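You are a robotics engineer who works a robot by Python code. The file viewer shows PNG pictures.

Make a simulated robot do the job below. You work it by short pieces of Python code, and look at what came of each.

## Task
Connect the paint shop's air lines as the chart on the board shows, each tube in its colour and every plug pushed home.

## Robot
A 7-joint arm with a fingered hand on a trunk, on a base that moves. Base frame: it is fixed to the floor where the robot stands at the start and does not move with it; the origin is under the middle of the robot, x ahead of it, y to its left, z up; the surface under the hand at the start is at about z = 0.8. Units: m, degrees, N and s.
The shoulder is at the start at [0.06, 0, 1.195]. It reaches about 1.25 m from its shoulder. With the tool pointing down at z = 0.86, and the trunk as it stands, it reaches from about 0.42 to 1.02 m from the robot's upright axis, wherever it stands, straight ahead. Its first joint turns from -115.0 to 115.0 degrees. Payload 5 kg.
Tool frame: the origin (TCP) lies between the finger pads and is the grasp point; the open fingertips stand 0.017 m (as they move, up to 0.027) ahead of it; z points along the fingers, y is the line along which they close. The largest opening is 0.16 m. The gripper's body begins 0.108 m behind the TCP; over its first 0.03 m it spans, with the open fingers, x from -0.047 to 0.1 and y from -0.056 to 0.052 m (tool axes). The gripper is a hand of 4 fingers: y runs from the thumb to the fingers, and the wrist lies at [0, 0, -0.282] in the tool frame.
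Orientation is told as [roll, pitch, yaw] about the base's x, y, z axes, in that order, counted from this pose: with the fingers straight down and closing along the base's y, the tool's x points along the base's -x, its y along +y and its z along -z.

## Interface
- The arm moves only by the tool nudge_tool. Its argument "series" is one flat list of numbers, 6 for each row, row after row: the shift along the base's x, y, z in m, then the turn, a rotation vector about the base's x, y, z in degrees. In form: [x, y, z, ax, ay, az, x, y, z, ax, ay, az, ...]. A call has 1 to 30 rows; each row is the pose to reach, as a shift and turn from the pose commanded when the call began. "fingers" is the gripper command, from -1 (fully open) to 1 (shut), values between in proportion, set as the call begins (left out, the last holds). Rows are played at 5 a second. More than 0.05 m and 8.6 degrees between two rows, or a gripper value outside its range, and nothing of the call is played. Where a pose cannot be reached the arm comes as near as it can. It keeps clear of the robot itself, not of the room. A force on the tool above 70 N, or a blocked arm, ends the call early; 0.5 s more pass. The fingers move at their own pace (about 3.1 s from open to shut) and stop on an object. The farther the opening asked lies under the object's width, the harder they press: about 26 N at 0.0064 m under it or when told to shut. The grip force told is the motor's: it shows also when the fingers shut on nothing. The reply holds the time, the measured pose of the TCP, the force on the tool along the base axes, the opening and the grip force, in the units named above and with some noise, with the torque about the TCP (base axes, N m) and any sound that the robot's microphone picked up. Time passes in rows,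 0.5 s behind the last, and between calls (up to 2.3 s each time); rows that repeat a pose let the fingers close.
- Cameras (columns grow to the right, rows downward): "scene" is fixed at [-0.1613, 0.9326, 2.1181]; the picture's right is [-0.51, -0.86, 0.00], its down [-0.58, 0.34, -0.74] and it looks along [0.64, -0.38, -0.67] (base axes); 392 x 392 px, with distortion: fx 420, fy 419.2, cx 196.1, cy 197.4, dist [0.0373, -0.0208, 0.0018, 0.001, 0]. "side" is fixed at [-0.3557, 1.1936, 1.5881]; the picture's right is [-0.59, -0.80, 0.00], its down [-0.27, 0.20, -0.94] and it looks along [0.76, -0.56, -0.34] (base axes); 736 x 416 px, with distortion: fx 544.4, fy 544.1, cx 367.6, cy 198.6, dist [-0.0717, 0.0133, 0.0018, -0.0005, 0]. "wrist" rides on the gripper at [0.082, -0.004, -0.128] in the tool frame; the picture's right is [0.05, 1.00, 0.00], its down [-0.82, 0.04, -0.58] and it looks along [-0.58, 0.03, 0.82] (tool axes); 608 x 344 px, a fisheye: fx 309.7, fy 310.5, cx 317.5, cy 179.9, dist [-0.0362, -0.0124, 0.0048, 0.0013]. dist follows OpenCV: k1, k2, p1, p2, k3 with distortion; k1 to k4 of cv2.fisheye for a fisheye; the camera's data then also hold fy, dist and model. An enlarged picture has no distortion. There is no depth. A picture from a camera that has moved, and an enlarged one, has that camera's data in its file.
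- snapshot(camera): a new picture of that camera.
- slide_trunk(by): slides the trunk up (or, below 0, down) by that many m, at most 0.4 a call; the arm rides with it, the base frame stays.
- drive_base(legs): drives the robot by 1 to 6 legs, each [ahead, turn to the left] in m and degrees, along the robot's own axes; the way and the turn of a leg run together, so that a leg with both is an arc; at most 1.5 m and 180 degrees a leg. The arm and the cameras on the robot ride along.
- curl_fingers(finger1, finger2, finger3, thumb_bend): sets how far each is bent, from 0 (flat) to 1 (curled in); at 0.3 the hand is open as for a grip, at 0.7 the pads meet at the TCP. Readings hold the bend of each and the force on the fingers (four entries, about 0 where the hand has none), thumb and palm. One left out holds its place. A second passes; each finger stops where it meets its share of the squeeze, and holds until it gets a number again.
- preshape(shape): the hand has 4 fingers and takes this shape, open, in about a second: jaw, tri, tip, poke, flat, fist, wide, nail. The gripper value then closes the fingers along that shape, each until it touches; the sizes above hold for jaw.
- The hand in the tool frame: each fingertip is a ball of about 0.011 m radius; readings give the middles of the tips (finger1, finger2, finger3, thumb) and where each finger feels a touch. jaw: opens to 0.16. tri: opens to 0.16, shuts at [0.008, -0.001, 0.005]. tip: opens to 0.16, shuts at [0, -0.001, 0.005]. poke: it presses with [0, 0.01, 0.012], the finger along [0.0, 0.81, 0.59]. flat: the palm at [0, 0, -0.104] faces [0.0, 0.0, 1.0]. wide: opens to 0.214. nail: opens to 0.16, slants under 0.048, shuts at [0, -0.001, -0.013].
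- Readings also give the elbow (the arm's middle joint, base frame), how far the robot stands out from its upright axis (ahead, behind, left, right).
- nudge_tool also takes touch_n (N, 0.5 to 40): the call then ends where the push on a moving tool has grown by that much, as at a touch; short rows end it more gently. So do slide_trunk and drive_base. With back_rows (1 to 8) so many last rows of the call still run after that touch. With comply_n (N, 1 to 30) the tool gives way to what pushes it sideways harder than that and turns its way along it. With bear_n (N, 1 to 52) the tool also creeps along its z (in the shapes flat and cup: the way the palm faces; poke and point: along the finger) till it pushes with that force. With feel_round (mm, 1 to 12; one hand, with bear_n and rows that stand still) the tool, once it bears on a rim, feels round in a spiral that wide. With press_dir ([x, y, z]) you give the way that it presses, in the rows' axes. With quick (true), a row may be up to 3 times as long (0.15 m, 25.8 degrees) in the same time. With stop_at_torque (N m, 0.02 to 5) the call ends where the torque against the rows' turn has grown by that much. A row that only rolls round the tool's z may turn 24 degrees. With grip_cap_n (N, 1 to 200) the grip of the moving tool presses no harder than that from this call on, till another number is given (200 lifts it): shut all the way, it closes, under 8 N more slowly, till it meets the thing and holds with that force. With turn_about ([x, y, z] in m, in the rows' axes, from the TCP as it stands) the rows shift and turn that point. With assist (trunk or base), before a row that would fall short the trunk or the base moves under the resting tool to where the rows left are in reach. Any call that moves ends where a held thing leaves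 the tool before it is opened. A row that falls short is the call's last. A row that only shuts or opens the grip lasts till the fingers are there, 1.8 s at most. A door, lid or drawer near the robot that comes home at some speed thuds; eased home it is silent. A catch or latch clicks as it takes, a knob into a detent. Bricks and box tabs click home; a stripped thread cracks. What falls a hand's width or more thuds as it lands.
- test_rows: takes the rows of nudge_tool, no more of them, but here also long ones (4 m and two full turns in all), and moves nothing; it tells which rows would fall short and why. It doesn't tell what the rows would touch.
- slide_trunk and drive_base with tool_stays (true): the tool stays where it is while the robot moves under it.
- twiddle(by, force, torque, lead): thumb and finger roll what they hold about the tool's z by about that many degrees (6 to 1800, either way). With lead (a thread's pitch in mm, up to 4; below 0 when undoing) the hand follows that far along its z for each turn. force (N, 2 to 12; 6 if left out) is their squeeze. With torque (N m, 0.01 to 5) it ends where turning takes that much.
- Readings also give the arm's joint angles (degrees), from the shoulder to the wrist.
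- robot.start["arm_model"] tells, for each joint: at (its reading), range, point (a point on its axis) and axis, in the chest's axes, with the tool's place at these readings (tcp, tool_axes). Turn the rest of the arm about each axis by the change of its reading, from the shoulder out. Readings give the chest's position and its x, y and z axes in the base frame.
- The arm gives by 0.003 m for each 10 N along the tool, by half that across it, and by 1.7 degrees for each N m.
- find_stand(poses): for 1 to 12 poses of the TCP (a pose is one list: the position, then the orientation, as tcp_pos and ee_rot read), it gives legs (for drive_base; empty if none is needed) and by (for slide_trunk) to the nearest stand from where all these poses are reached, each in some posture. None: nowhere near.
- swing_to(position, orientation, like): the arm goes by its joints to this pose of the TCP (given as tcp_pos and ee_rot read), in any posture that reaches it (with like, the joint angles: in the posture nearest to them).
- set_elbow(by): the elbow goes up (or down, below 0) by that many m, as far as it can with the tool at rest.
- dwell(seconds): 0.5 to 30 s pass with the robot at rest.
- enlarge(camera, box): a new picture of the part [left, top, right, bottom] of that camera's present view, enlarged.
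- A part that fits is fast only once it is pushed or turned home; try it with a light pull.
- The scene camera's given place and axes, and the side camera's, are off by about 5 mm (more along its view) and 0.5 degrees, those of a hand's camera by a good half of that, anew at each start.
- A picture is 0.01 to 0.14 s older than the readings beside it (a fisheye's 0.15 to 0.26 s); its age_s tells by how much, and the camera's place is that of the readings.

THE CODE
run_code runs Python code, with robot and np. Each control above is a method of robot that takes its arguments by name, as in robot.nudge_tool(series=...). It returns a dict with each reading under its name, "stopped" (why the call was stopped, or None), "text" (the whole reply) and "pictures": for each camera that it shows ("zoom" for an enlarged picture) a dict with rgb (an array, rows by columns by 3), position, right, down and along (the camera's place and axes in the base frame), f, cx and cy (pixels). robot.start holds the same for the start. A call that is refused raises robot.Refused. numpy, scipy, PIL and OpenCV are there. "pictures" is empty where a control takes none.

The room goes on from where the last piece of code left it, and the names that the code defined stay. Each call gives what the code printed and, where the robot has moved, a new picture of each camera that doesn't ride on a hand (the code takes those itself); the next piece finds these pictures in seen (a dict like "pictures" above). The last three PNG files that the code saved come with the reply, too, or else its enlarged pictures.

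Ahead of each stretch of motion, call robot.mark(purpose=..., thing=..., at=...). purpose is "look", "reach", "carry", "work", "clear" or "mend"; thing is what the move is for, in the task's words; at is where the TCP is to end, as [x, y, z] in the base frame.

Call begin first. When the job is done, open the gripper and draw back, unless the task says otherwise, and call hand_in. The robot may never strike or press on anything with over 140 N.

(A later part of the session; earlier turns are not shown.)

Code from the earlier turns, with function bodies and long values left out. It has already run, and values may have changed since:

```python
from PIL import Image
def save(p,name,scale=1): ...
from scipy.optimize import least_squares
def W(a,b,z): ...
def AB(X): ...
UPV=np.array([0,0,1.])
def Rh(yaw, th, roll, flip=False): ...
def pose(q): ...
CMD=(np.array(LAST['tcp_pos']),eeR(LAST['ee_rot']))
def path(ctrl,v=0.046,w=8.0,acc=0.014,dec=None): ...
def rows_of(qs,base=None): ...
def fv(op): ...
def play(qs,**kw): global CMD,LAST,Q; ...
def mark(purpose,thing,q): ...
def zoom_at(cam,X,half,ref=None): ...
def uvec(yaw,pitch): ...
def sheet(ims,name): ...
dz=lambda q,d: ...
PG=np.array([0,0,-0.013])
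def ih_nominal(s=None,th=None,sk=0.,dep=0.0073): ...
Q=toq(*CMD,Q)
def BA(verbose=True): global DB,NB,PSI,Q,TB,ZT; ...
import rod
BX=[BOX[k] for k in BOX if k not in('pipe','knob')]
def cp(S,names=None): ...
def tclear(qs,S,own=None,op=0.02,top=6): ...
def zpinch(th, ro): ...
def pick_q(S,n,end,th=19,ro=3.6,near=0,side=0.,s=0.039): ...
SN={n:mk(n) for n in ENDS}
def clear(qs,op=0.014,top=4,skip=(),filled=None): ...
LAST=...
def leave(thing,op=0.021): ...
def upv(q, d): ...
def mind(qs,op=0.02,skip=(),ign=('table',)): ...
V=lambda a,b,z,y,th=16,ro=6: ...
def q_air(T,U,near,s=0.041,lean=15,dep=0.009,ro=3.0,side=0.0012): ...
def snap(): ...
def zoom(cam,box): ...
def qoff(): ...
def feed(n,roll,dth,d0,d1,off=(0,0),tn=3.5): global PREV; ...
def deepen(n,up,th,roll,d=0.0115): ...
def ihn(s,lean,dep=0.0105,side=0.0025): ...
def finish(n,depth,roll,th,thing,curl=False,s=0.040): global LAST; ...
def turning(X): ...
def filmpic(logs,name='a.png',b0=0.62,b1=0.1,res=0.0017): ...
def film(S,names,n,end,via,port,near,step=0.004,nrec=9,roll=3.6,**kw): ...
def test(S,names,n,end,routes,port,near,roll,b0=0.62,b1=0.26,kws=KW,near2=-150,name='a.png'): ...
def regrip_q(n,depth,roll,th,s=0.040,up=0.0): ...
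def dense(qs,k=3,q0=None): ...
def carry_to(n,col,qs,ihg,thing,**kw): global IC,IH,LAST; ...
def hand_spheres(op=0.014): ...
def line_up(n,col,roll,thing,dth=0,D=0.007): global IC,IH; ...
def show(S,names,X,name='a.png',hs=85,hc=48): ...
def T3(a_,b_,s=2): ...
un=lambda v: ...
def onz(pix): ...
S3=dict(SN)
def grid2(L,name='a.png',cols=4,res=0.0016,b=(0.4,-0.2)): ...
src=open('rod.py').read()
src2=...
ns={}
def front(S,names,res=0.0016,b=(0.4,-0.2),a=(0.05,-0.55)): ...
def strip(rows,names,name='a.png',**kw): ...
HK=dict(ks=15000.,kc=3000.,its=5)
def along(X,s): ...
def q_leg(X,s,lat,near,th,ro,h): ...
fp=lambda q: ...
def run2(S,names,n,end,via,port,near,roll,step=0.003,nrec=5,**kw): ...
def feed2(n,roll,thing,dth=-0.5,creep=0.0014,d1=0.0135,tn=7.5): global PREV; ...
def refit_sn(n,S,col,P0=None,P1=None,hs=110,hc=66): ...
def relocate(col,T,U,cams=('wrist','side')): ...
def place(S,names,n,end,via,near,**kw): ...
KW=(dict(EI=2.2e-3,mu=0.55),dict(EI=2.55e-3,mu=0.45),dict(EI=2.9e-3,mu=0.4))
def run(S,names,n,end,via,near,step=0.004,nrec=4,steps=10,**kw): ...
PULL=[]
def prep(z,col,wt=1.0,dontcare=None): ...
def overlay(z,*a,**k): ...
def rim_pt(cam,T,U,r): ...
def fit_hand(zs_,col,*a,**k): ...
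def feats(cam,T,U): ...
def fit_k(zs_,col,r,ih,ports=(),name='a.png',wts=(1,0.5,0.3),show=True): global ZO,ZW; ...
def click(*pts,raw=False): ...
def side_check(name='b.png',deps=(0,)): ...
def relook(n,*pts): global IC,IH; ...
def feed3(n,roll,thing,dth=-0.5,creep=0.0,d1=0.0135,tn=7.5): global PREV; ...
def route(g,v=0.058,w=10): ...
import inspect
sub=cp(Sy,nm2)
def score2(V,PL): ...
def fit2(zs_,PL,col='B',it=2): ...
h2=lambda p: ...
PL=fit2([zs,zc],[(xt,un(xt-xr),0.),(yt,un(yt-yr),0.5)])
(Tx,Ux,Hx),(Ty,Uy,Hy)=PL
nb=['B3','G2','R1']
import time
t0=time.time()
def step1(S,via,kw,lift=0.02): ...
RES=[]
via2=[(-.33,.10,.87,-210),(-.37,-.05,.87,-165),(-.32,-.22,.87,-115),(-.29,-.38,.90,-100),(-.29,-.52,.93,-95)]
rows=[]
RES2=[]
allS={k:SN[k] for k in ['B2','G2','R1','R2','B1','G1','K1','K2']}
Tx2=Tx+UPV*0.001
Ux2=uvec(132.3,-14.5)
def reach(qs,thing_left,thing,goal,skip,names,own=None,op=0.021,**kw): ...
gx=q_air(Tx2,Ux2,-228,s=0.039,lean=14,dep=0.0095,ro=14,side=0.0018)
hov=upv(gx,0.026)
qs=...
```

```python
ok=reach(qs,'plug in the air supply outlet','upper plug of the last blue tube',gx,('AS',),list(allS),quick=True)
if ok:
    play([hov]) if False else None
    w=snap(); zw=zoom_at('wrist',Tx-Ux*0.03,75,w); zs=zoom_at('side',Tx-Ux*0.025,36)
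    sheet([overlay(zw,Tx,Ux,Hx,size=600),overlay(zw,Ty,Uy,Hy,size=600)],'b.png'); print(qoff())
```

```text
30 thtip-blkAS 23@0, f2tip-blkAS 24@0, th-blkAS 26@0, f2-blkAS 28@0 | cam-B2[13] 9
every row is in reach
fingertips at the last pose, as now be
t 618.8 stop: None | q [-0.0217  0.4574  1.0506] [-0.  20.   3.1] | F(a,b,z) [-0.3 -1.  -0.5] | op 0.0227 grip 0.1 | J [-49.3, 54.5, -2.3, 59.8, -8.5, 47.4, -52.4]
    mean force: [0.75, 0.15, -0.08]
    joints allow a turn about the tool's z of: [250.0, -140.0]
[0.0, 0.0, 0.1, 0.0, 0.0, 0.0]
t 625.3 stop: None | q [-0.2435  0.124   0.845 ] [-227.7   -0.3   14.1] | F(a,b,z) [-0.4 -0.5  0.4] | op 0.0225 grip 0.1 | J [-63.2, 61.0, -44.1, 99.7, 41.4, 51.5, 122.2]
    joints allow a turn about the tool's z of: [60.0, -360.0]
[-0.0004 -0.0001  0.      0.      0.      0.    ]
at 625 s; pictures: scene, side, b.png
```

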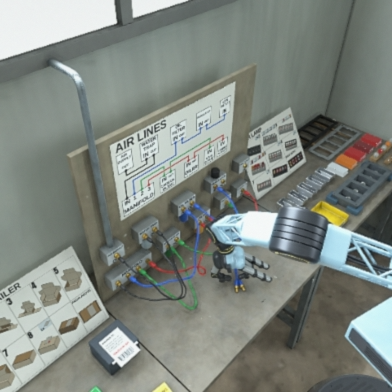

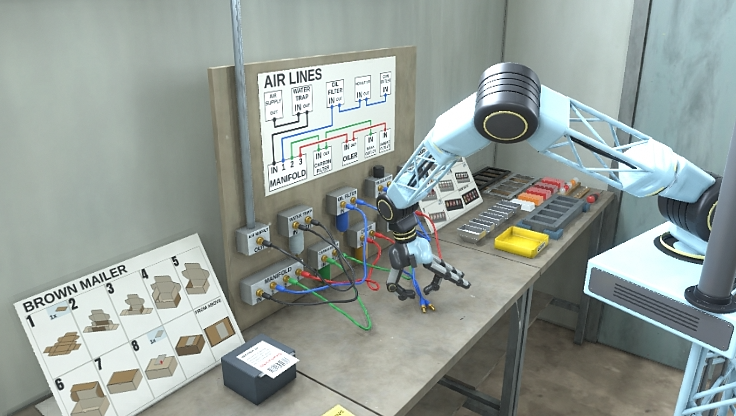

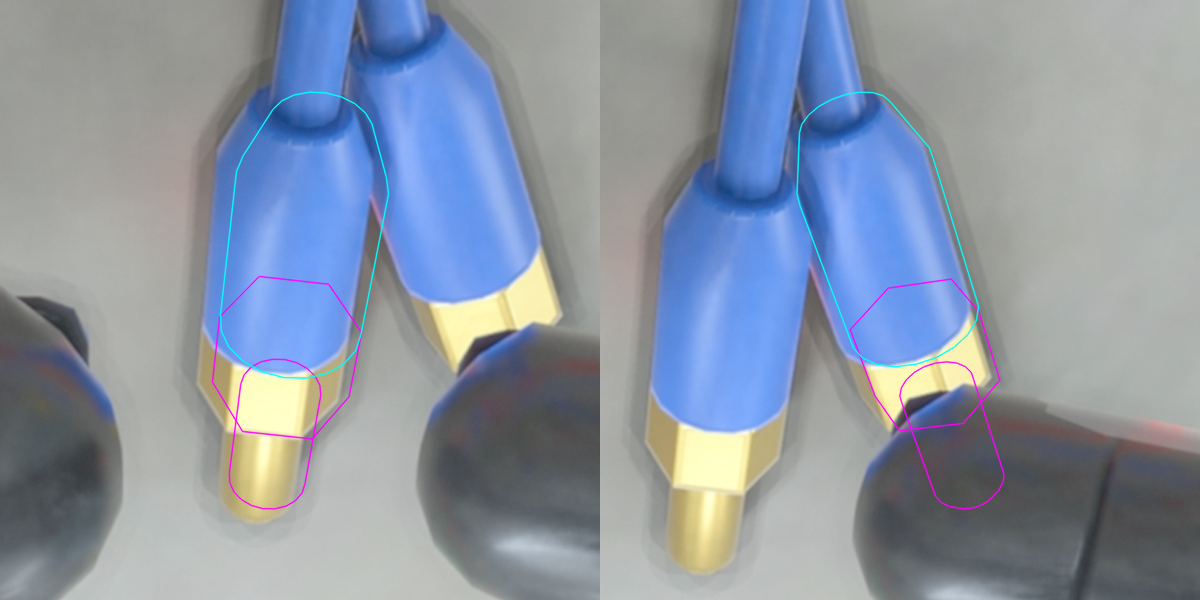

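```python
zc=zoom_at('scene',Tx-Ux*0.025,20)
PL=fit2([zw,zs,zc],PL,it=2); (Tx,Ux,Hx),(Ty,Uy,Hy)=PL
gx=q_air(Tx,Ux,-228,s=0.039,lean=14,dep=0.0095,ro=14,side=0.0012); p_,R_=pose(gx)
for s in (0.025,0.03,0.035,0.04,0.045): print(s,np.round(R_.T@(Tx-Ux*s-p_)*1e3,1),np.round(R_.T@(Ty-Uy*s-p_)*1e3,1))
print(gx,clear(gx,0.016,3))
```

```text
[-0.2747  0.1447  0.8022] yaw 132.1 pitch -14.0 rear [-0.2421  0.1088  0.8144]
[-0.292   0.1206  0.8057] yaw 155.5 pitch -3.3 rear [-0.2465  0.0999  0.8086]
0.025 [-11.3   0.3  -0.2] [-6.4 18.5  5.5]
0.03 [-6.4  0.6 -1.4] [-1.8 16.7  4.7]
0.035 [-1.6  0.9 -2.6] [ 2.8 14.8  4. ]
0.04 [ 3.3  1.1 -3.7] [ 7.4 13.   3.2]
0.045 [ 8.1  1.4 -4.9] [12.  11.1  2.5]
[  -0.2483    0.1206    0.8206 -227.8791   -0.0309   14.    ] th-table 4@0, thtip-table 4@0, f2tip-table 14@0
at 625 s; pictures: a.png
```

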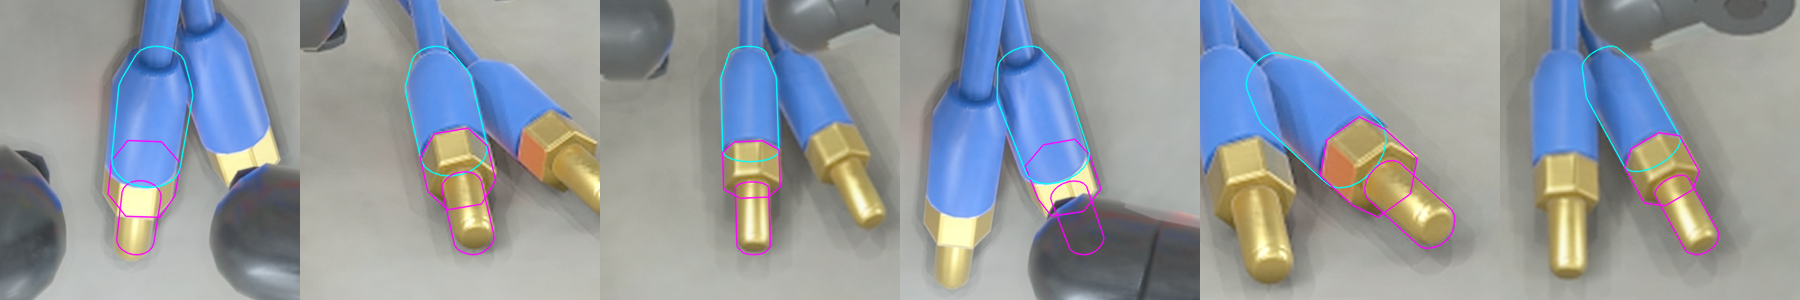

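```python
def q_exact(T,U,near,th,ro,s=0.039,dep=0.009,side=0.001):
    y0=np.degrees(np.arctan2(U@TB,U@NB)); y0+=360*np.round((near-y0)/360)
    y=least_squares(lambda x:(Rh(x[0],th,ro).T@U)[1],[y0]).x[0]; R=Rh(y,th,ro); u=R.T@U; nrm=np.array([u[2],0,-u[0]])
    return np.r_[AB(T-U*s-R@(nrm*dep+np.array([0,-side,0]))),y,th,ro]
Txc=Tx-CMD[1][:,1]*0.0009
gx=q_exact(Txc,Ux,-228,0.0,14,s=0.039,dep=0.0092,side=0.0008)+qoff(); p_,R_=pose(gx)
for s in (0.025,0.035,0.045): print(s,np.round(R_.T@(Txc-Ux*s-p_)*1e3,1),np.round(R_.T@(Ty-Uy*s-p_)*1e3,1))
qs=path([Q,upv(gx,0.010),gx],v=0.008,w=4,acc=0.005,dec=0.002); print(gx,clear(qs,0.016,3))
r=play(qs,fingers=fv(0.016)); print(r['finger forces'])
w=snap(); save(zoom_at('wrist',W(*gx[:3]),80,w),'b.png',1); save(zoom_at('side',Tx-Ux*0.025,30),'c.png',1)
```

```text
0.025 [-11.1  -1.2  -0.7] [-4.9 17.6  5. ]
0.035 [-1.4 -1.2 -3.2] [ 4.  13.4  3.3]
0.045 [ 8.3 -1.2 -5.7] [12.9  9.2  1.6]
[  -0.2494    0.1198    0.8203 -231.4513    0.       14.    ] th-table 4@6, thtip-table 4@6, f2tip-table 13@6
t 627.2 stop: None | q [-0.2491  0.1192  0.8204] [-231.6   -0.3   14.2] | F(a,b,z) [ 0.6 -0.5  0.9] | op 0.0156 grip 0.2 | J [-62.2, 63.1, -43.3, 99.6, 44.0, 50.8, 123.8]
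    touch: [-, [0.0054, 0.0147, -0.002], -, -]
    joints allow a turn about the tool's z of: [60.0, -360.0]
[0.0, 0.9, 0.2, 0.0, 0.0, 0.0]
at 628 s; pictures: scene, side, b.png, c.png
```

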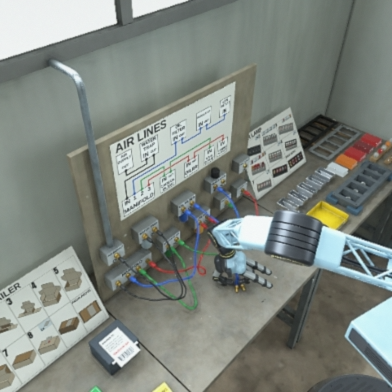

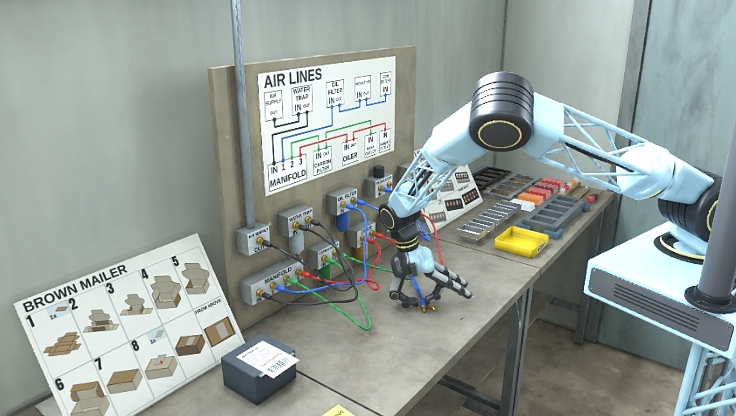

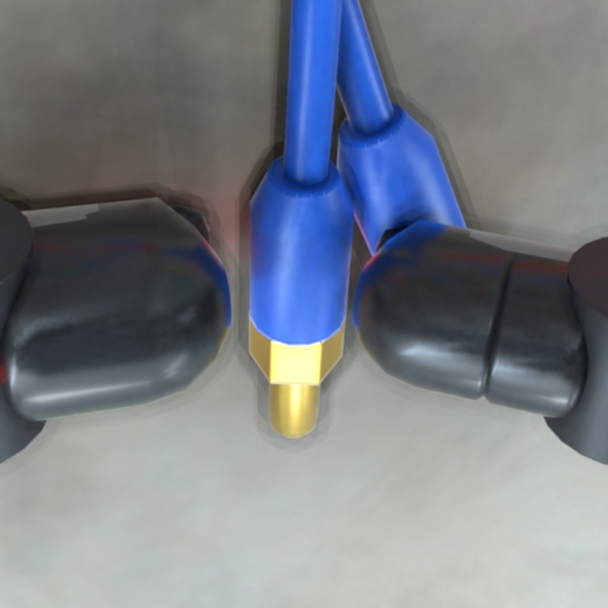

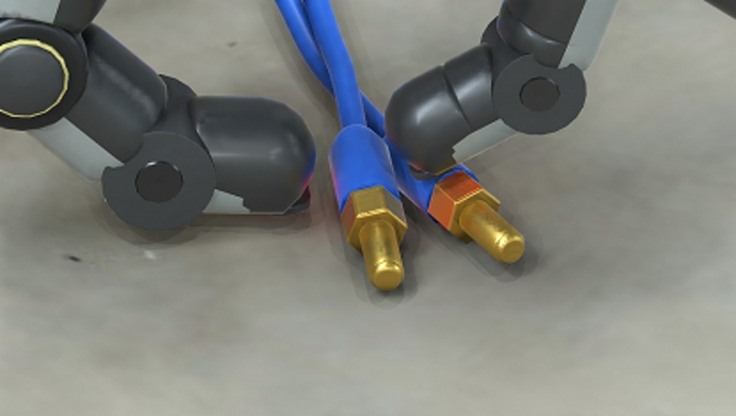

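```python
GQ=gx; r=play([gx]*2,fingers=1.0); print(r['finger forces'],r['fingertips'][1],r['fingertips'][3])
w=snap(); zw=zoom_at('wrist',W(*gx[:3]),80,w); save(zw,'b.png',1); save(zoom_at('side',Tx-Ux*0.025,30),'c.png',1)
```

```text
t 629.2 stop: None | q [-0.2491  0.1196  0.8205] [-231.6   -0.3   14.2] | F(a,b,z) [ 0.6 -0.2  1.8] | op 0.0038 grip 26.1 | J [-62.2, 63.1, -43.3, 99.6, 44.0, 50.8, 123.8]
    mean force: [0.02, 0.34, 1.37]
    touch: [-, [0.0049, 0.0052, -0.0028], -, [0.0062, -0.0083, -0.0009]]
    joints allow a turn about the tool's z of: [60.0, -360.0]
[0.0, 22.2, 0.0, 0.0, 22.5, 0.1] [0.0003, 0.0126, -0.0133] [0.0, -0.0172, -0.0128]
at 629 s; pictures: scene, side, b.png, c.png
```

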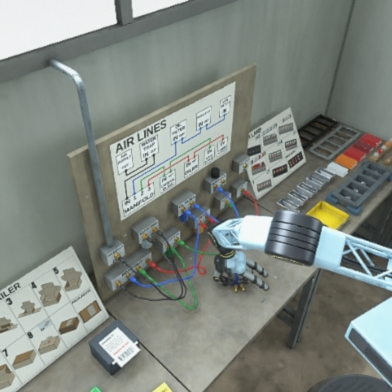

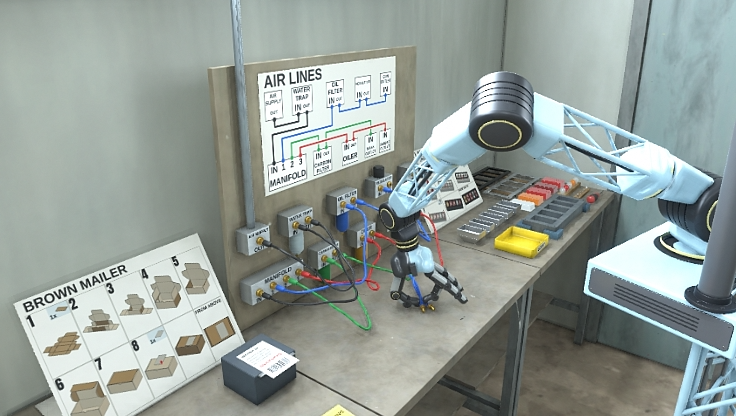

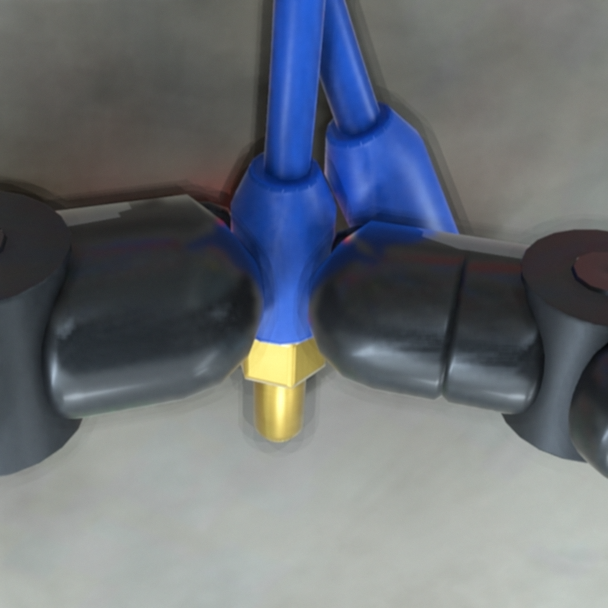

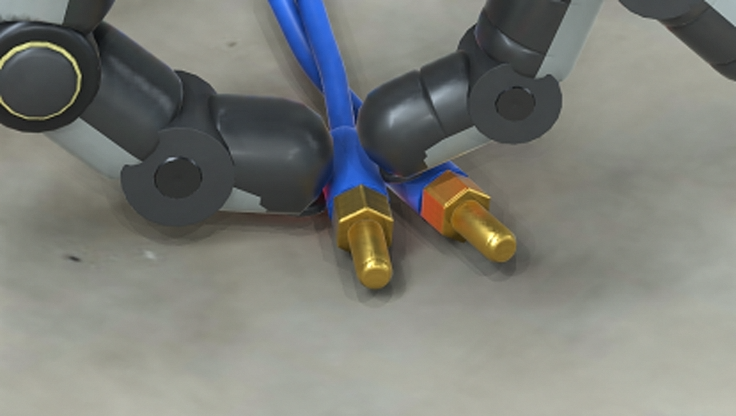

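```python
rows=[]; RES=[]
for end in ((-0.295,0.05,-200),(-0.305,0.035,-195),(-0.30,0.02,-185)):
    a_,b_,y_=end
    via1=[(-0.262,0.116,0.85,-226,1,2),(a_+0.005,b_+0.015,0.85,y_-6,-4,6),(a_,b_,0.83,y_,-6,10),(a_,b_,0.8145,y_,-6,10)]
    row=[]
    for S0_,kw in ((SN,KW[1]),(SN,KW[2])):
        S_,F=step1(S0_,via1,kw); RES.append(S_); row+=F[-2:]; X=S_['B3'].X
        gq=V(a_,b_,0.8155,y_,10,4); gy=pick_q(S_,'B3',1,17,3.5,near=-220)
        print(end,PULL[0][-3:],'x',np.round(X[0],3),'y',np.round(X[-1],3),'yaw %.0f'%gy[3],'| lay',tclear(gq,{k:F[-2][k] for k in ['B3','B2']},('B3',0),0.021,3),'| pick',tclear(gy,{k:S_[k] for k in ['B3','B2']},('B3',1),0.021,3))
    rows.append(row)
Image.fromarray(np.vstack([np.hstack([front(S,nb,res=0.0012,b=(0.22,-0.1),a=(0.0,-0.4))[:320] for S in F]) for F in rows])).save('a.png')
```

```text
(-0.295, 0.05, -200) [0.7 0.8 0.8] x [-0.305  0.081  0.805] y [-0.275  0.133  0.805] yaw -226 | lay body-B2[10] 5, th-B3[20] 6, thtip-B3[20] 8 | pick wrist-B2[13] -28, body-B2[10] -3, f2-B3[0] -1
(-0.295, 0.05, -200) [0.7 0.8 0.8] x [-0.305  0.083  0.805] y [-0.271  0.136  0.805] yaw -229 | lay body-B2[10] 5, wrist-B2[11] 9, th-B3[20] 9 | pick wrist-B2[13] -29, body-B2[10] -2, f2-B3[0] -1
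(-0.305, 0.035, -195) [0.8 0.9 0.3] x [-0.339  0.052  0.806] y [-0.287  0.128  0.806] yaw -220 | lay  | pick wrist-B2[12] -23, body-B2[10] -3
(-0.305, 0.035, -195) [0.8 1.4 0.3] x [-0.338  0.055  0.806] y [-0.279  0.133  0.806] yaw -224 | lay  | pick wrist-B2[12] -25, body-B2[10] -3
(-0.3, 0.02, -185) [0.6 0.7 0.3] x [-0.336  0.035  0.806] y [-0.285  0.126  0.806] yaw -218 | lay body-B2[10] 10 | pick wrist-B2[12] -24, body-B2[10] -5
(-0.3, 0.02, -185) [0.5 1.2 0.3] x [-0.335  0.037  0.806] y [-0.277  0.131  0.806] yaw -221 | lay body-B2[10] 10 | pick wrist-B2[13] -27, body-B2[10] -5, f1-B3[1] 9
at 629 s; pictures: a.png
```

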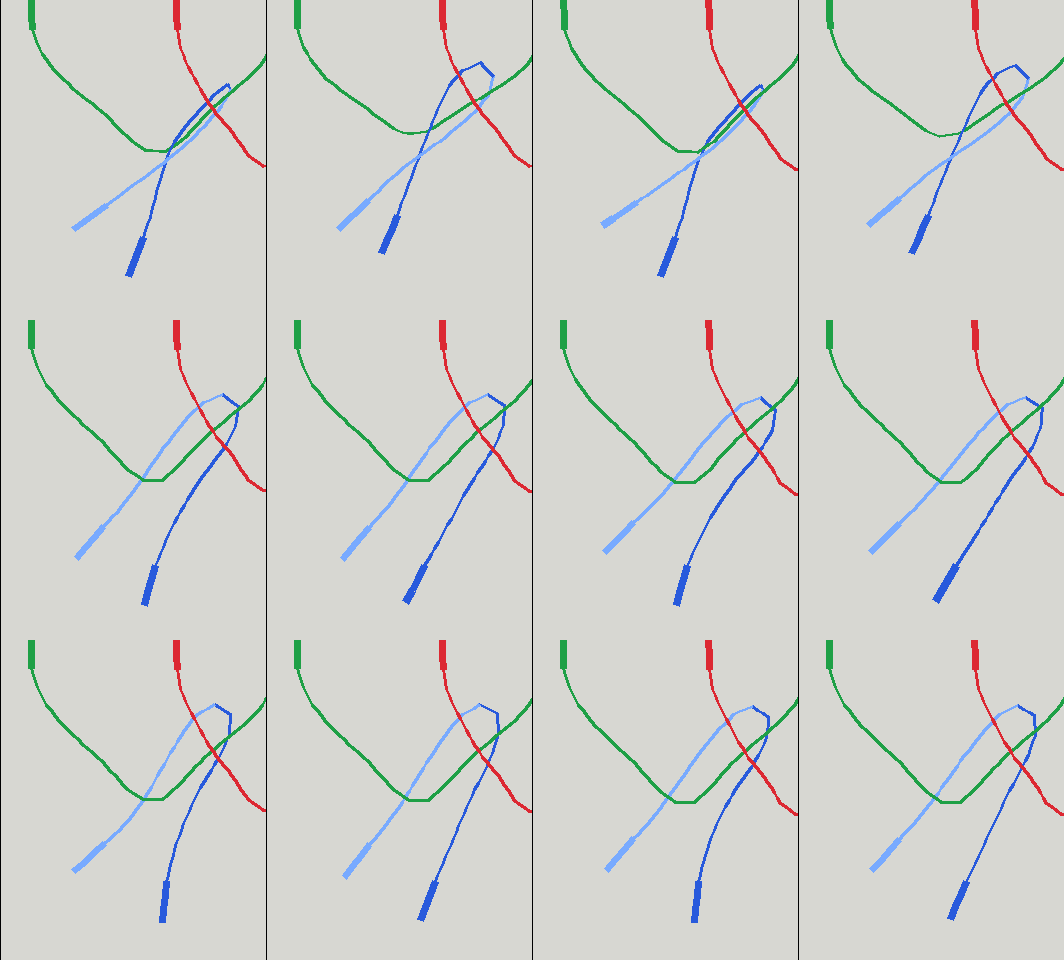

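```python
print([l for l in src.split('\n') if 'FL' in l][:3])
import re
src_now=open('rod.py').read()
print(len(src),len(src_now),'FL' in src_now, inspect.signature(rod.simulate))
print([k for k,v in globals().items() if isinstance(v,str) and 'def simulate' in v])
```

```text
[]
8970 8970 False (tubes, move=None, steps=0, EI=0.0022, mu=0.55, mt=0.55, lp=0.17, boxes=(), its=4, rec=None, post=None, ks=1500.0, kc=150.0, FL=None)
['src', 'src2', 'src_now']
at 629 s; pictures: none, as the robot has not moved
```

```python
print([l for l in src2.split('\n') if 'FL' in l or 'ks=' in l])
src3=src2.replace("ei,en,eg=envc(X0)","ei,en,eg=envc(X0); GAP.append(gap.min() if len(gap) else 0)").replace("import numpy as np","import numpy as np\nGAP=[]",1)
assert 'GAP=[]' in src3
ns={}; exec(src3,ns); rod.simulate=ns['simulate']; GAP=ns['GAP']
def link(A,B):
    # Gauss linking number; each curve is closed by a wide detour (A to the front and below, B behind the board)
    a=np.vstack([A,[[-1.5,A[-1,1],A[-1,2]],[-1.5,A[0,1],A[0,2]]],A[:1]]); b=np.vstack([B,[[0.5,B[-1,1],B[-1,2]],[0.5,B[0,1],B[0,2]]],B[:1]])
    r1=b[None,:-1]-a[:-1,None]; r2=b[None,:-1]-a[1:,None]; r3=b[None,1:]-a[1:,None]; r4=b[None,1:]-a[:-1,None]
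    def om(p,q,r):
        n=lambda v:np.linalg.norm(v,axis=-1); d=lambda u,v:(u*v).sum(-1)
        return 2*np.arctan2(d(p,np.cross(q,r)),n(p)*n(q)*n(r)+d(p,q)*n(r)+d(q,r)*n(p)+d(r,p)*n(q))
    return round(float((om(r1,r2,r3)+om(r3,r4,r1)).sum()/4/np.pi),2)
print('link now',link(SN['B3'].X,SN['G2'].X),link(SN['B3'].X,SN['R1'].X),'S3',link(S3['B3'].X,S3['G2'].X),[link(S['B3'].X,S['G2'].X) for S in RES])
t0=time.time()
ST=dict(kc=1200.,ks=6000.,its=6)
Sr=dict(SN); sub=cp(SN,nb); GAP.clear(); rod.simulate(sub,steps=30,boxes=BX,**KW[1],**ST); Sr.update(sub); print(np.round(np.array(GAP)*1e3,1),time.time()-t0); print(np.round(sub['B3'].X[::3],3),link(sub['B3'].X,sub['G2'].X))
show(Sr,['B3','G2','R1'],W(-0.17,0.03,0.84),hs=80,hc=42)
```

```text
['def simulate(tubes,move=None,steps=0,EI=2.2e-3,mu=0.55,mt=0.55,lp=0.17,boxes=(),its=4,rec=None,post=None,ks=1500.,kc=150.,FL=None):', '        if FL is not None and move: FL.append(-kp*(X[k*NN+(NN-1)*e]-pins[(k,e)][0]))']
Traceback (most recent call last):
  File "code318", line 4, in <module>
    ns={}; exec(src3,ns); rod.simulate=ns['simulate']; GAP=ns['GAP']
           ~~~~^^^^^^^^^
  File "<string>", line 3
    GAP=[], scipy.sparse as sp
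                         ^^
SyntaxError: invalid syntax
at 629 s; pictures: none, as the robot has not moved
```

```python
src3="GAP=[]\n"+src2.replace("ei,en,eg=envc(X0)","ei,en,eg=envc(X0); GAP.append(gap.min() if len(gap) else 0)")
print([l for l in src2.split('\n') if 'kp' in l][:2])
ns={}; exec(src3,ns); rod.simulate=ns['simulate']; GAP=ns['GAP']
def link(A,B):
    a=np.vstack([A,[[-1.5,A[-1,1],A[-1,2]],[-1.5,A[0,1],A[0,2]]],A[:1]]); b=np.vstack([B,[[0.5,B[-1,1],B[-1,2]],[0.5,B[0,1],B[0,2]]],B[:1]])
    r1=b[None,:-1]-a[:-1,None]; r2=b[None,:-1]-a[1:,None]; r3=b[None,1:]-a[1:,None]; r4=b[None,1:]-a[:-1,None]
    def om(p,q,r):
        n=lambda v:np.linalg.norm(v,axis=-1); d=lambda u,v:(u*v).sum(-1)
        return 2*np.arctan2(d(p,np.cross(q,r)),n(p)*n(q)*n(r)+d(p,q)*n(r)+d(q,r)*n(p)+d(r,p)*n(q))
    return round(float((om(r1,r2,r3)+om(r3,r4,r1)).sum()/4/np.pi),2)
print('link now',link(SN['B3'].X,SN['G2'].X),link(SN['B3'].X,SN['R1'].X),'S3',link(S3['B3'].X,S3['G2'].X),[link(S['B3'].X,S['G2'].X) for S in RES])
t0=time.time()
ST=dict(kc=1200.,ks=6000.,its=6)
Sr=dict(SN); sub=cp(SN,nb); GAP.clear(); rod.simulate(sub,steps=30,boxes=BX,**KW[1],**ST); Sr.update(sub); print(np.round(np.array(GAP)*1e3,1),time.time()-t0); print(np.round(sub['B3'].X[::3],3),link(sub['B3'].X,sub['G2'].X))
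show(Sr,['B3','G2','R1'],W(-0.17,0.03,0.84),hs=80,hc=42)
```

```text
['    wt=np.tile(np.r_[lp*.4,lp*.6+LT/2,[LT]*18,lp*.6+LT/2,lp*.4],n); kp=2*ks; I3=np.eye(3); ar=np.arange(3)', '                i=kk*NN+((NN-1)*ee if ee<2 else ee); j=kk*NS+((NS-1)*ee if ee<2 else ee); g[i]+=kp*(X[i]-p); g[N+j]+=5*Rot.from_matrix(R[j]@Rp.T).as_rotvec(); add(np.array([i]),np.array([i]),kp*I3); add(np.array([N+j]),np.array([N+j]),5*I3)']
link now 1.0 0.0 S3 1.0 [1.0, 1.0, 0.0, -0.0, 0.0, 0.0]
[-0.4 -1.4 -2.3 -1.  -0.6 -0.4 -0.3 -0.3 -0.3 -0.3 -0.3 -0.3 -0.3 -0.3 -0.3 -0.3 -0.3 -0.3 -0.3 -0.3 -0.3 -0.3 -0.3 -0.3 -0.3 -0.3 -0.3 -0.3 -0.3 -0.3] 1.3677070140838623
[[-0.254  0.148  0.806]
 [-0.196  0.07   0.82 ]
 [-0.147  0.017  0.825]
 [-0.099 -0.036  0.822]
 [-0.118 -0.046  0.859]
 [-0.15   0.016  0.841]
 [-0.189  0.069  0.815]
 [-0.269  0.125  0.806]] 1.0
at 629 s; pictures: a.png
```

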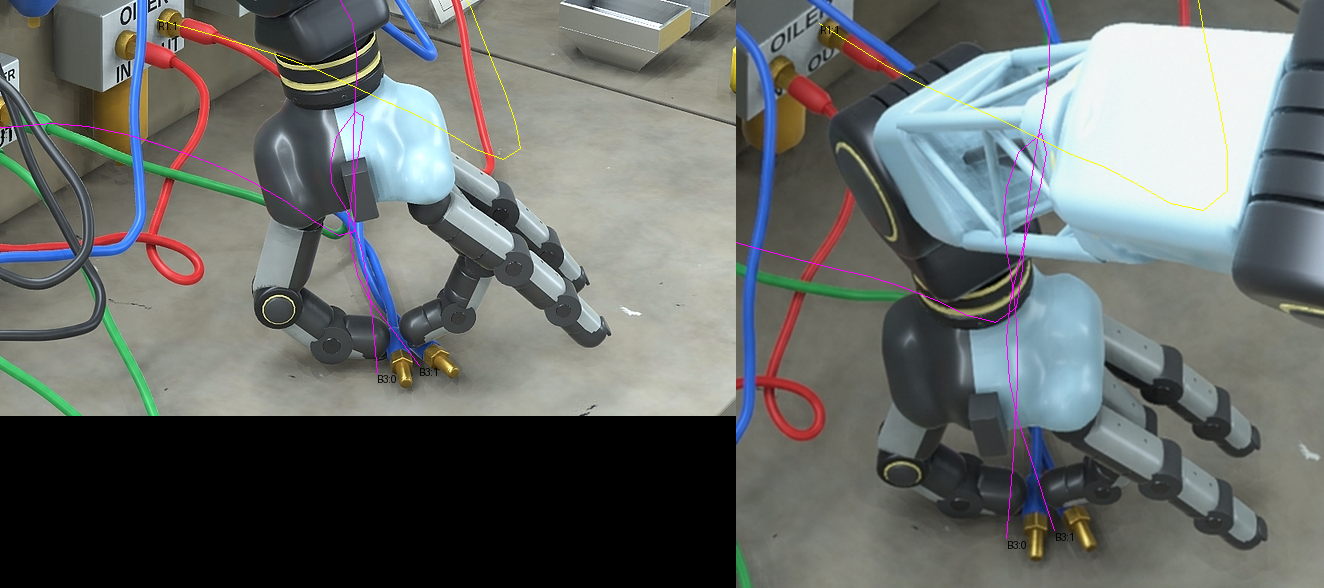

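```python
print(HK)
t0=time.time()
def st1(S,end,kw):
    a_,b_,y_=end
    via1=[(-0.262,0.116,0.85,-226,1,2),(a_+0.005,b_+0.015,0.85,y_-6,-4,6),(a_,b_,0.83,y_,-6,10),(a_,b_,0.8145,y_,-6,10)]
    GAP.clear(); S_,F=place(S,nb,'B3',0,via1,-228,**kw); X=S_['B3'].X
    gq=V(a_,b_,0.8155,y_,10,4); gy=pick_q(S_,'B3',1,8,5,near=-220)
    print(end,PULL[0][-3:],'gap %.1f'%(min(GAP[5:])*1e3),link(X,S_['G2'].X),'x',np.round(X[0],3),'y',np.round(X[-1],3),'yaw %.0f'%gy[3],'| lay',tclear(gq,{k:F[-2][k] for k in ['B3','B2']},('B3',0),0.021,3),'| pick',tclear(gy,{k:S_[k] for k in ['B3','B2']},('B3',1),0.021,3))
    return S_,F
RES=[]; rows=[]
for end in ((-0.295,0.05,-200),(-0.305,0.035,-195),(-0.315,0.07,-205)):
    S_,F=st1(SN,end,{**KW[1],**HK}); RES.append(S_); rows+=F[-2:]
Image.fromarray(np.hstack([front(S,nb,res=0.0012,b=(0.22,-0.1),a=(0.0,-0.4))[:320] for S in rows])).save('a.png'); print(time.time()-t0)
```

```text
{'ks': 15000.0, 'kc': 3000.0, 'its': 5}
(-0.295, 0.05, -200) [1.1 1.3 1.3] gap -0.7 1.0 x [-0.314  0.075  0.806] y [-0.273  0.139  0.806] yaw -234 | lay body-B2[10] 5, th-B3[20] 8, wrist-B2[11] 9 | pick wrist-B2[12] 0, f2-B3[0] 4, f2tip-B3[0] 5
(-0.305, 0.035, -195) [1.2 0.6 0.9] gap -0.5 1.0 x [-0.332  0.05   0.806] y [-0.279  0.137  0.806] yaw -239 | lay  | pick body-B2[11] 2, wrist-B2[12] 2
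(-0.315, 0.07, -205) [1.7 1.6 1.5] gap -0.5 1.0 x [-0.333  0.099  0.806] y [-0.291  0.157  0.806] yaw -238 | lay th-B3[20] 6, thtip-B3[20] 12 | pick f2-B3[0] 2, f2tip-B3[0] 3
12.840806722640991
at 629 s; pictures: a.png
```

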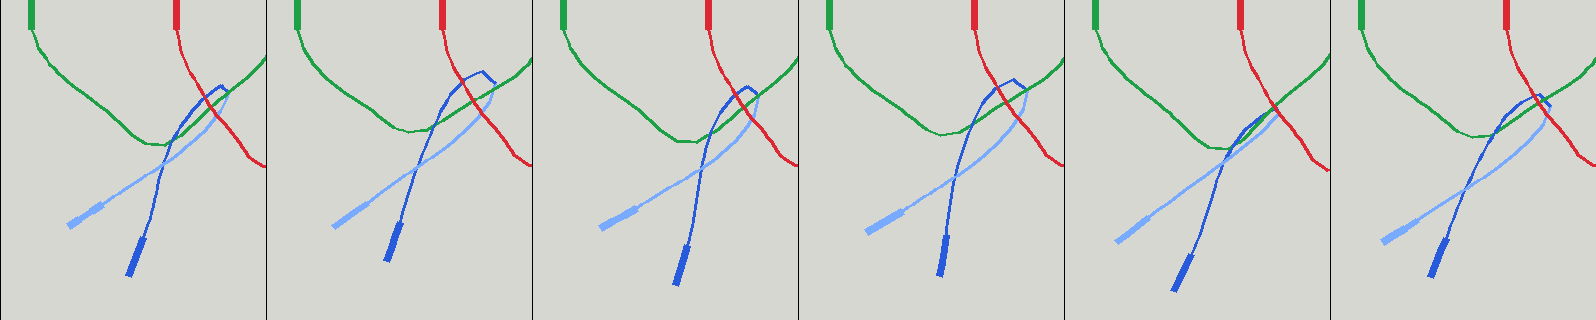

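```python
t0=time.time()
rows=[]; RES2=[]
def st2(S_,via2,kw,nrec=8):
    GAP.clear(); S2_,F,nq=run(S_,nb,'B3',1,via2,-230,step=0.003,nrec=nrec,steps=10,**kw)
    g=lambda S,k:S[k].X if hasattr(S[k],'X') else S[k]
    print(nq,PULL,'gap %.1f'%(min(GAP)*1e3),[link(g(S,'B3'),g(S,'G2')) for S in F],np.round(S2_['B3'].X[0],3)); return S2_,F
for S_,kw in ((RES[1],{**KW[1],**HK}),(RES[1],{**KW[1],**HK,'mt':0.9})):
    S2_,F=st2(S_,via2,kw); RES2.append(S2_); rows.append(F)
Image.fromarray(np.vstack([np.hstack([front(S,nb,res=0.002,b=(0.2,-0.6),a=(0.02,-0.45))[:240] for S in F[i:i+4]]) for F in rows for i in (0,4)])).save('a.png'); print(time.time()-t0)
```

```text
25 [array([0.3, 0.4, 0.4, 0.4, 0.5, 0.5, 0.8, 2.2, 5.9, 7.6, 1.7, 6.8, 0.6, 0.9])] gap -4.0 [1.0, 1.0, 1.0, 1.0, 1.0, 1.0, -0.0, 0.0] [-0.431 -0.198  0.806]
25 [array([0.3, 0.5, 0.5, 0.5, 0.5, 0.5, 0.8, 1.2, 2.6, 5. , 4.2, 1.8, 0.6, 0.9])] gap -2.5 [1.0, 1.0, 1.0, 1.0, 1.0, 1.0, 0.0, 0.0] [-0.429 -0.195  0.806]
19.10275387763977
at 629 s; pictures: a.png
```

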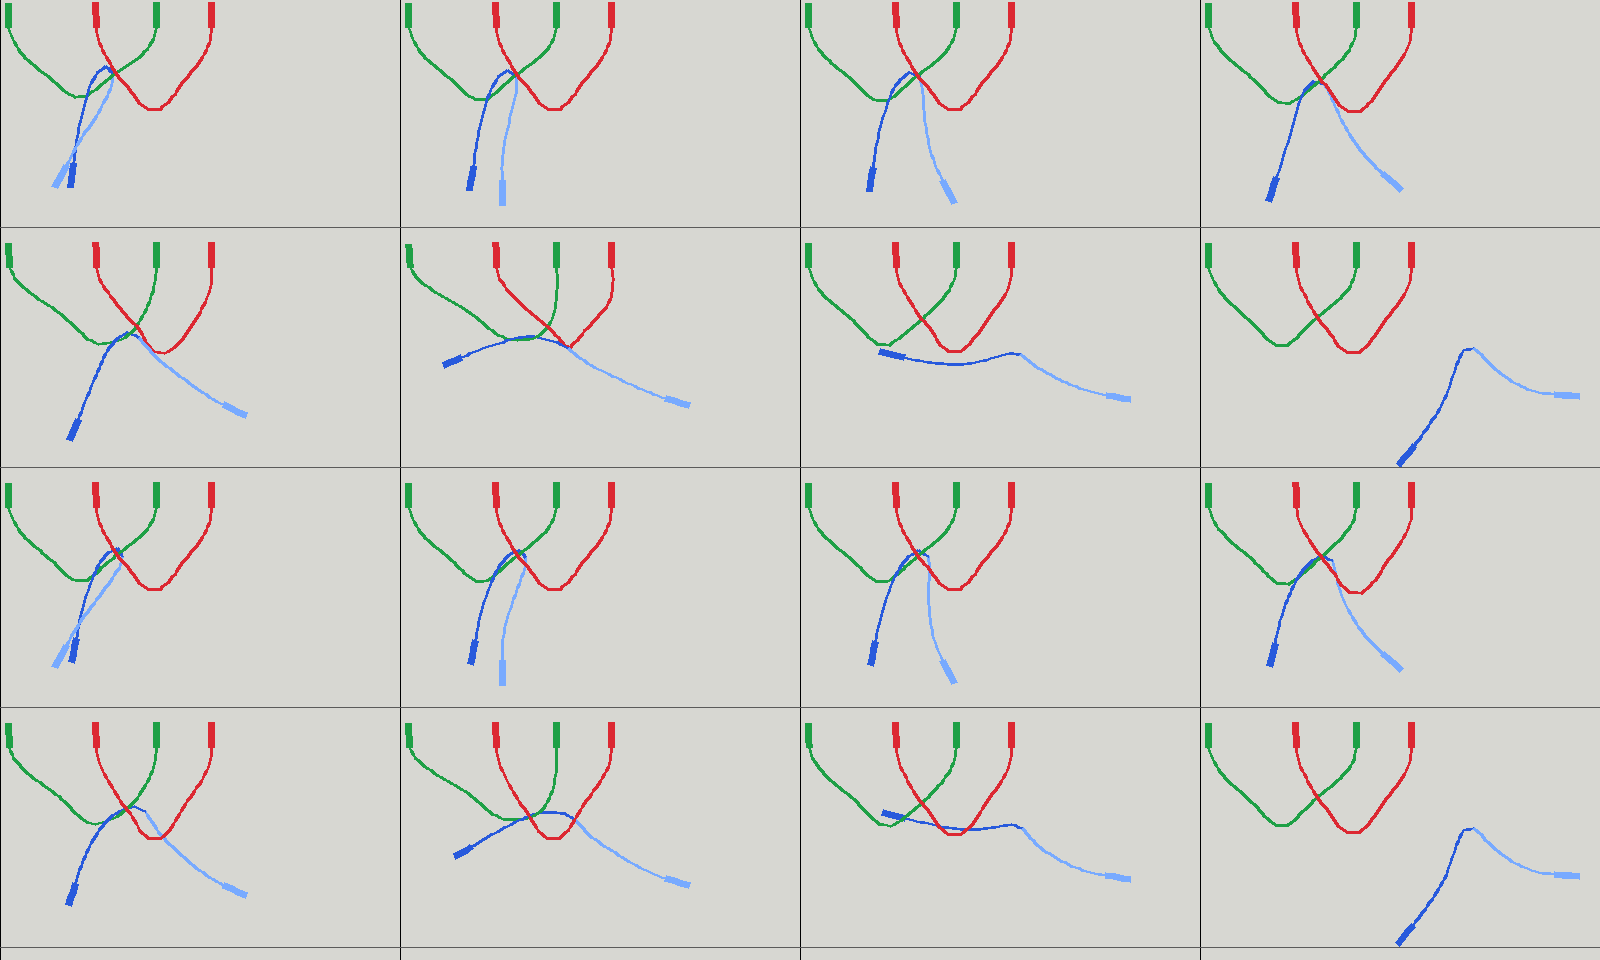

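```python
import os; print(os.cpu_count())
t0=time.time()
VI={'plan':via2,
'near':[(-.31,.08,.855,-205),(-.335,-.06,.845,-165),(-.27,-.20,.84,-120),(-.20,-.30,.845,-90),(-.19,-.40,.87,-85),(-.19,-.52,.90,-85)],
'push':[(-.30,.08,.855,-210),(-.30,-.04,.84,-185),(-.27,-.15,.835,-160),(-.23,-.27,.84,-125),(-.21,-.38,.86,-100),(-.2,-.52,.90,-90)],
}
OUT={}
for k in ('near','push'):
    for i in (1,2):
        print(k,i,end=' '); OUT[k,i]=st2(RES[i],VI[k],{**KW[1],**HK})
print('plan',2,end=' '); OUT['plan',2]=st2(RES[2],via2,{**KW[1],**HK})
Image.fromarray(np.vstack([np.hstack([front(S,nb,res=0.0025,b=(0.2,-0.5),a=(0.02,-0.45))[:190] for S in F[1:7]]) for _,F in OUT.values()])).save('a.png'); print(time.time()-t0)
```

```text
2
near 1 26 [array([0.3, 0.4, 0.4, 0.4, 0.4, 0.4, 0.5, 0.6, 0.9, 4.7, 2.8, 3.4, 0.5, 0.8])] gap -0.9 [1.0, 1.0, 1.0, 1.0, 1.0, 1.0, 1.0, 0.0] [-0.354 -0.189  0.806]
near 2 26 [array([0.4, 0.4, 0.4, 0.4, 0.4, 0.4, 0.5, 0.6, 1.2, 4.3, 4.2, 2.3, 0.7, 0.5])] gap -3.2 [1.0, 1.0, 1.0, 1.0, 1.0, 1.0, 1.0, 0.0] [-0.358 -0.181  0.806]
push 1 24 [array([0.3, 0.4, 0.4, 0.4, 0.4, 0.4, 0.5, 0.6, 0.9, 2.2, 2.7, 1.2, 0.6, 1. ])] gap -4.0 [1.0, 1.0, 1.0, 1.0, 1.0, 1.0, 1.0, -0.0] [-0.361 -0.194  0.806]
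push 2 23 [array([0.4, 0.4, 0.4, 0.4, 0.4, 0.4, 0.5, 0.6, 0.7, 1.8, 1.2, 0.7, 0.5, 0.7])] gap -1.1 [1.0, 1.0, 1.0, 1.0, 1.0, 1.0, 0.0, -0.0] [-0.362 -0.185  0.806]
plan 2 25 [array([0.4, 0.4, 0.4, 0.4, 0.4, 0.5, 0.8, 1.5, 3.3, 2.1, 1.2, 0.7, 0.6, 0.7])] gap -1.9 [1.0, 1.0, 1.0, 1.0, 1.0, 1.0, 0.0, -0.0] [-0.456 -0.201  0.801]
47.99557137489319
at 629 s; pictures: a.png
```

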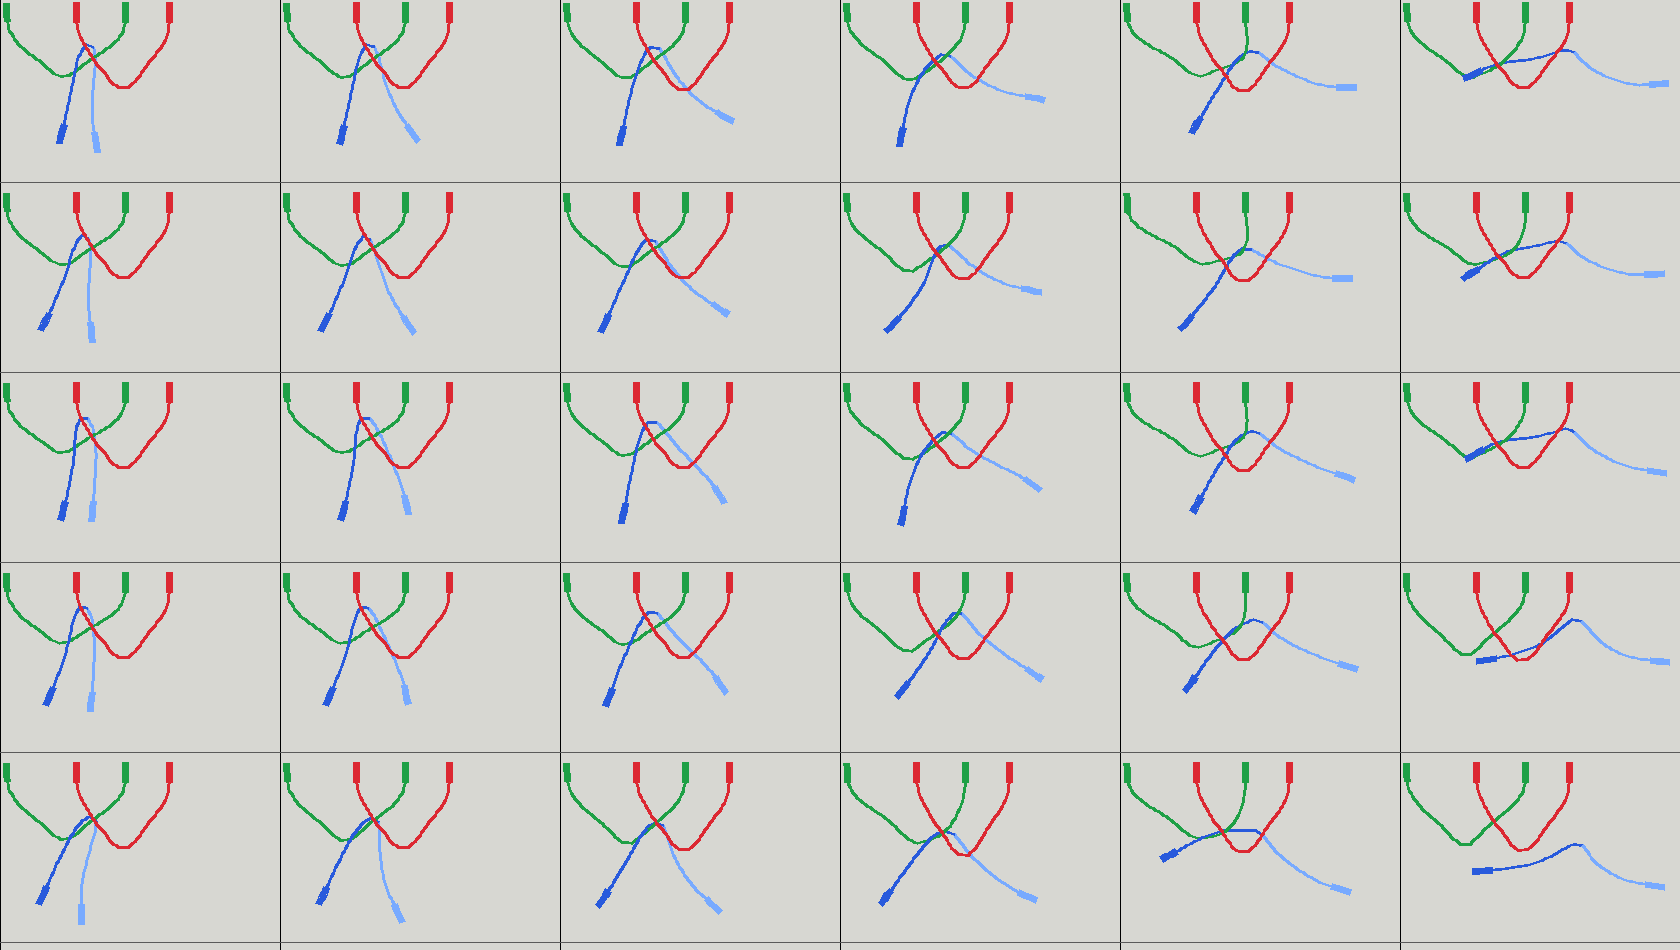

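```python
print(LAST['fingertips'])
endq=V(-0.312,0.058,0.8185,-203,6,11)
qs=path([Q,Q+[-0.004,0.003,0.022,0,0,0],V(-0.268,0.113,0.852,-226,2,13),V(-0.305,0.072,0.852,-209,5,11),dz(endq,0.016),endq],v=0.02,w=5,acc=0.008,dec=0.004)
print(len(qs),clear(dense(qs),0.006,4),'|',tclear(dense(qs),{k:SN[k] for k in ['B2','G2','R1']},None,0.006,3))
p_,R_=pose(endq); print([np.round(AB(p_+R_@np.array(t)),3) for t in LAST['fingertips']])
print(tclear(endq,{'B3':RES[2]['B3']},('B3',0),0.021,3),tclear(endq,{'B3':RES[1]['B3']},('B3',0),0.021,3))
```

```text
[[0.0297, 0.108, -0.0025], [0.0003, 0.0126, -0.0133], [-0.0305, 0.1084, -0.002], [0.0, -0.0172, -0.0128]]
11 thtip-table 4@32, f1-table 4@32, th-table 6@32, f2tip-table 10@32 | cam-B2[10] -8
[array([-0.328, -0.053,  0.826]), array([-0.317,  0.047,  0.821]), array([-0.383, -0.029,  0.832]), array([-0.305,  0.074,  0.815])]
th-B3[20] 6 th-B3[21] 7
at 629 s; pictures: none, as the robot has not moved
```

```python
endq=V(-0.312,0.058,0.8180,-203,7,7.5)
qs=path([Q,Q+[-0.005,0.004,0.02,0,0,0],V(-0.275,0.116,0.847,-227,-2,14),V(-0.312,0.078,0.847,-211,0,11),dz(endq,0.014)+[0,0,0,0,-2,0],endq],v=0.02,w=5,acc=0.008,dec=0.004)
print(len(qs),clear(dense(qs),0.006,4),'|',tclear(dense(qs),{k:SN[k] for k in ['B2','G2','R1']},None,0.006,3))
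p_,R_=pose(endq); print([np.round(AB(p_+R_@np.array(t)),3) for t in LAST['fingertips']])
t=robot.test_rows(series=rows_of(qs))['text']; print(t[:40])
if t.startswith('every'):
    mark('mend','untwist the last blue tube: lay its upper plug to the right',endq)
    r=play(qs); print(r['finger forces'])
    X_=W(-0.21,0.06,0.83); save(zoom_at('side',X_,80),'b.png',1.5); w=snap(); save(w,'c.png',1.5)
```

```text
11 f1-table -2@32, thtip-table 5@32, f3-table 5@32, th-table 7@0 | cam-B2[11] -12
[array([-0.329, -0.053,  0.818]), array([-0.317,  0.046,  0.82 ]), array([-0.383, -0.029,  0.825]), array([-0.305,  0.074,  0.816])]
every row is in reach
fingertips at the 
t 631.8 stop: None | q [-0.3131  0.0594  0.8188] [-203.     6.8    7.3] | F(a,b,z) [-0.7  1.   2.8] | op 0.0032 grip 26.0 | J [-51.5, 53.4, -32.6, 113.4, 42.2, 36.5, 87.4]
    touch: [-, [0.005, 0.0052, -0.0035], -, [0.0061, -0.0073, -0.0013]]
    joints allow a turn about the tool's z of: [100.0, -350.0]
[0.0, 21.8, 0.0, 0.0, 21.5, 0.0]
at 632 s; pictures: scene, side, b.png, c.png
```

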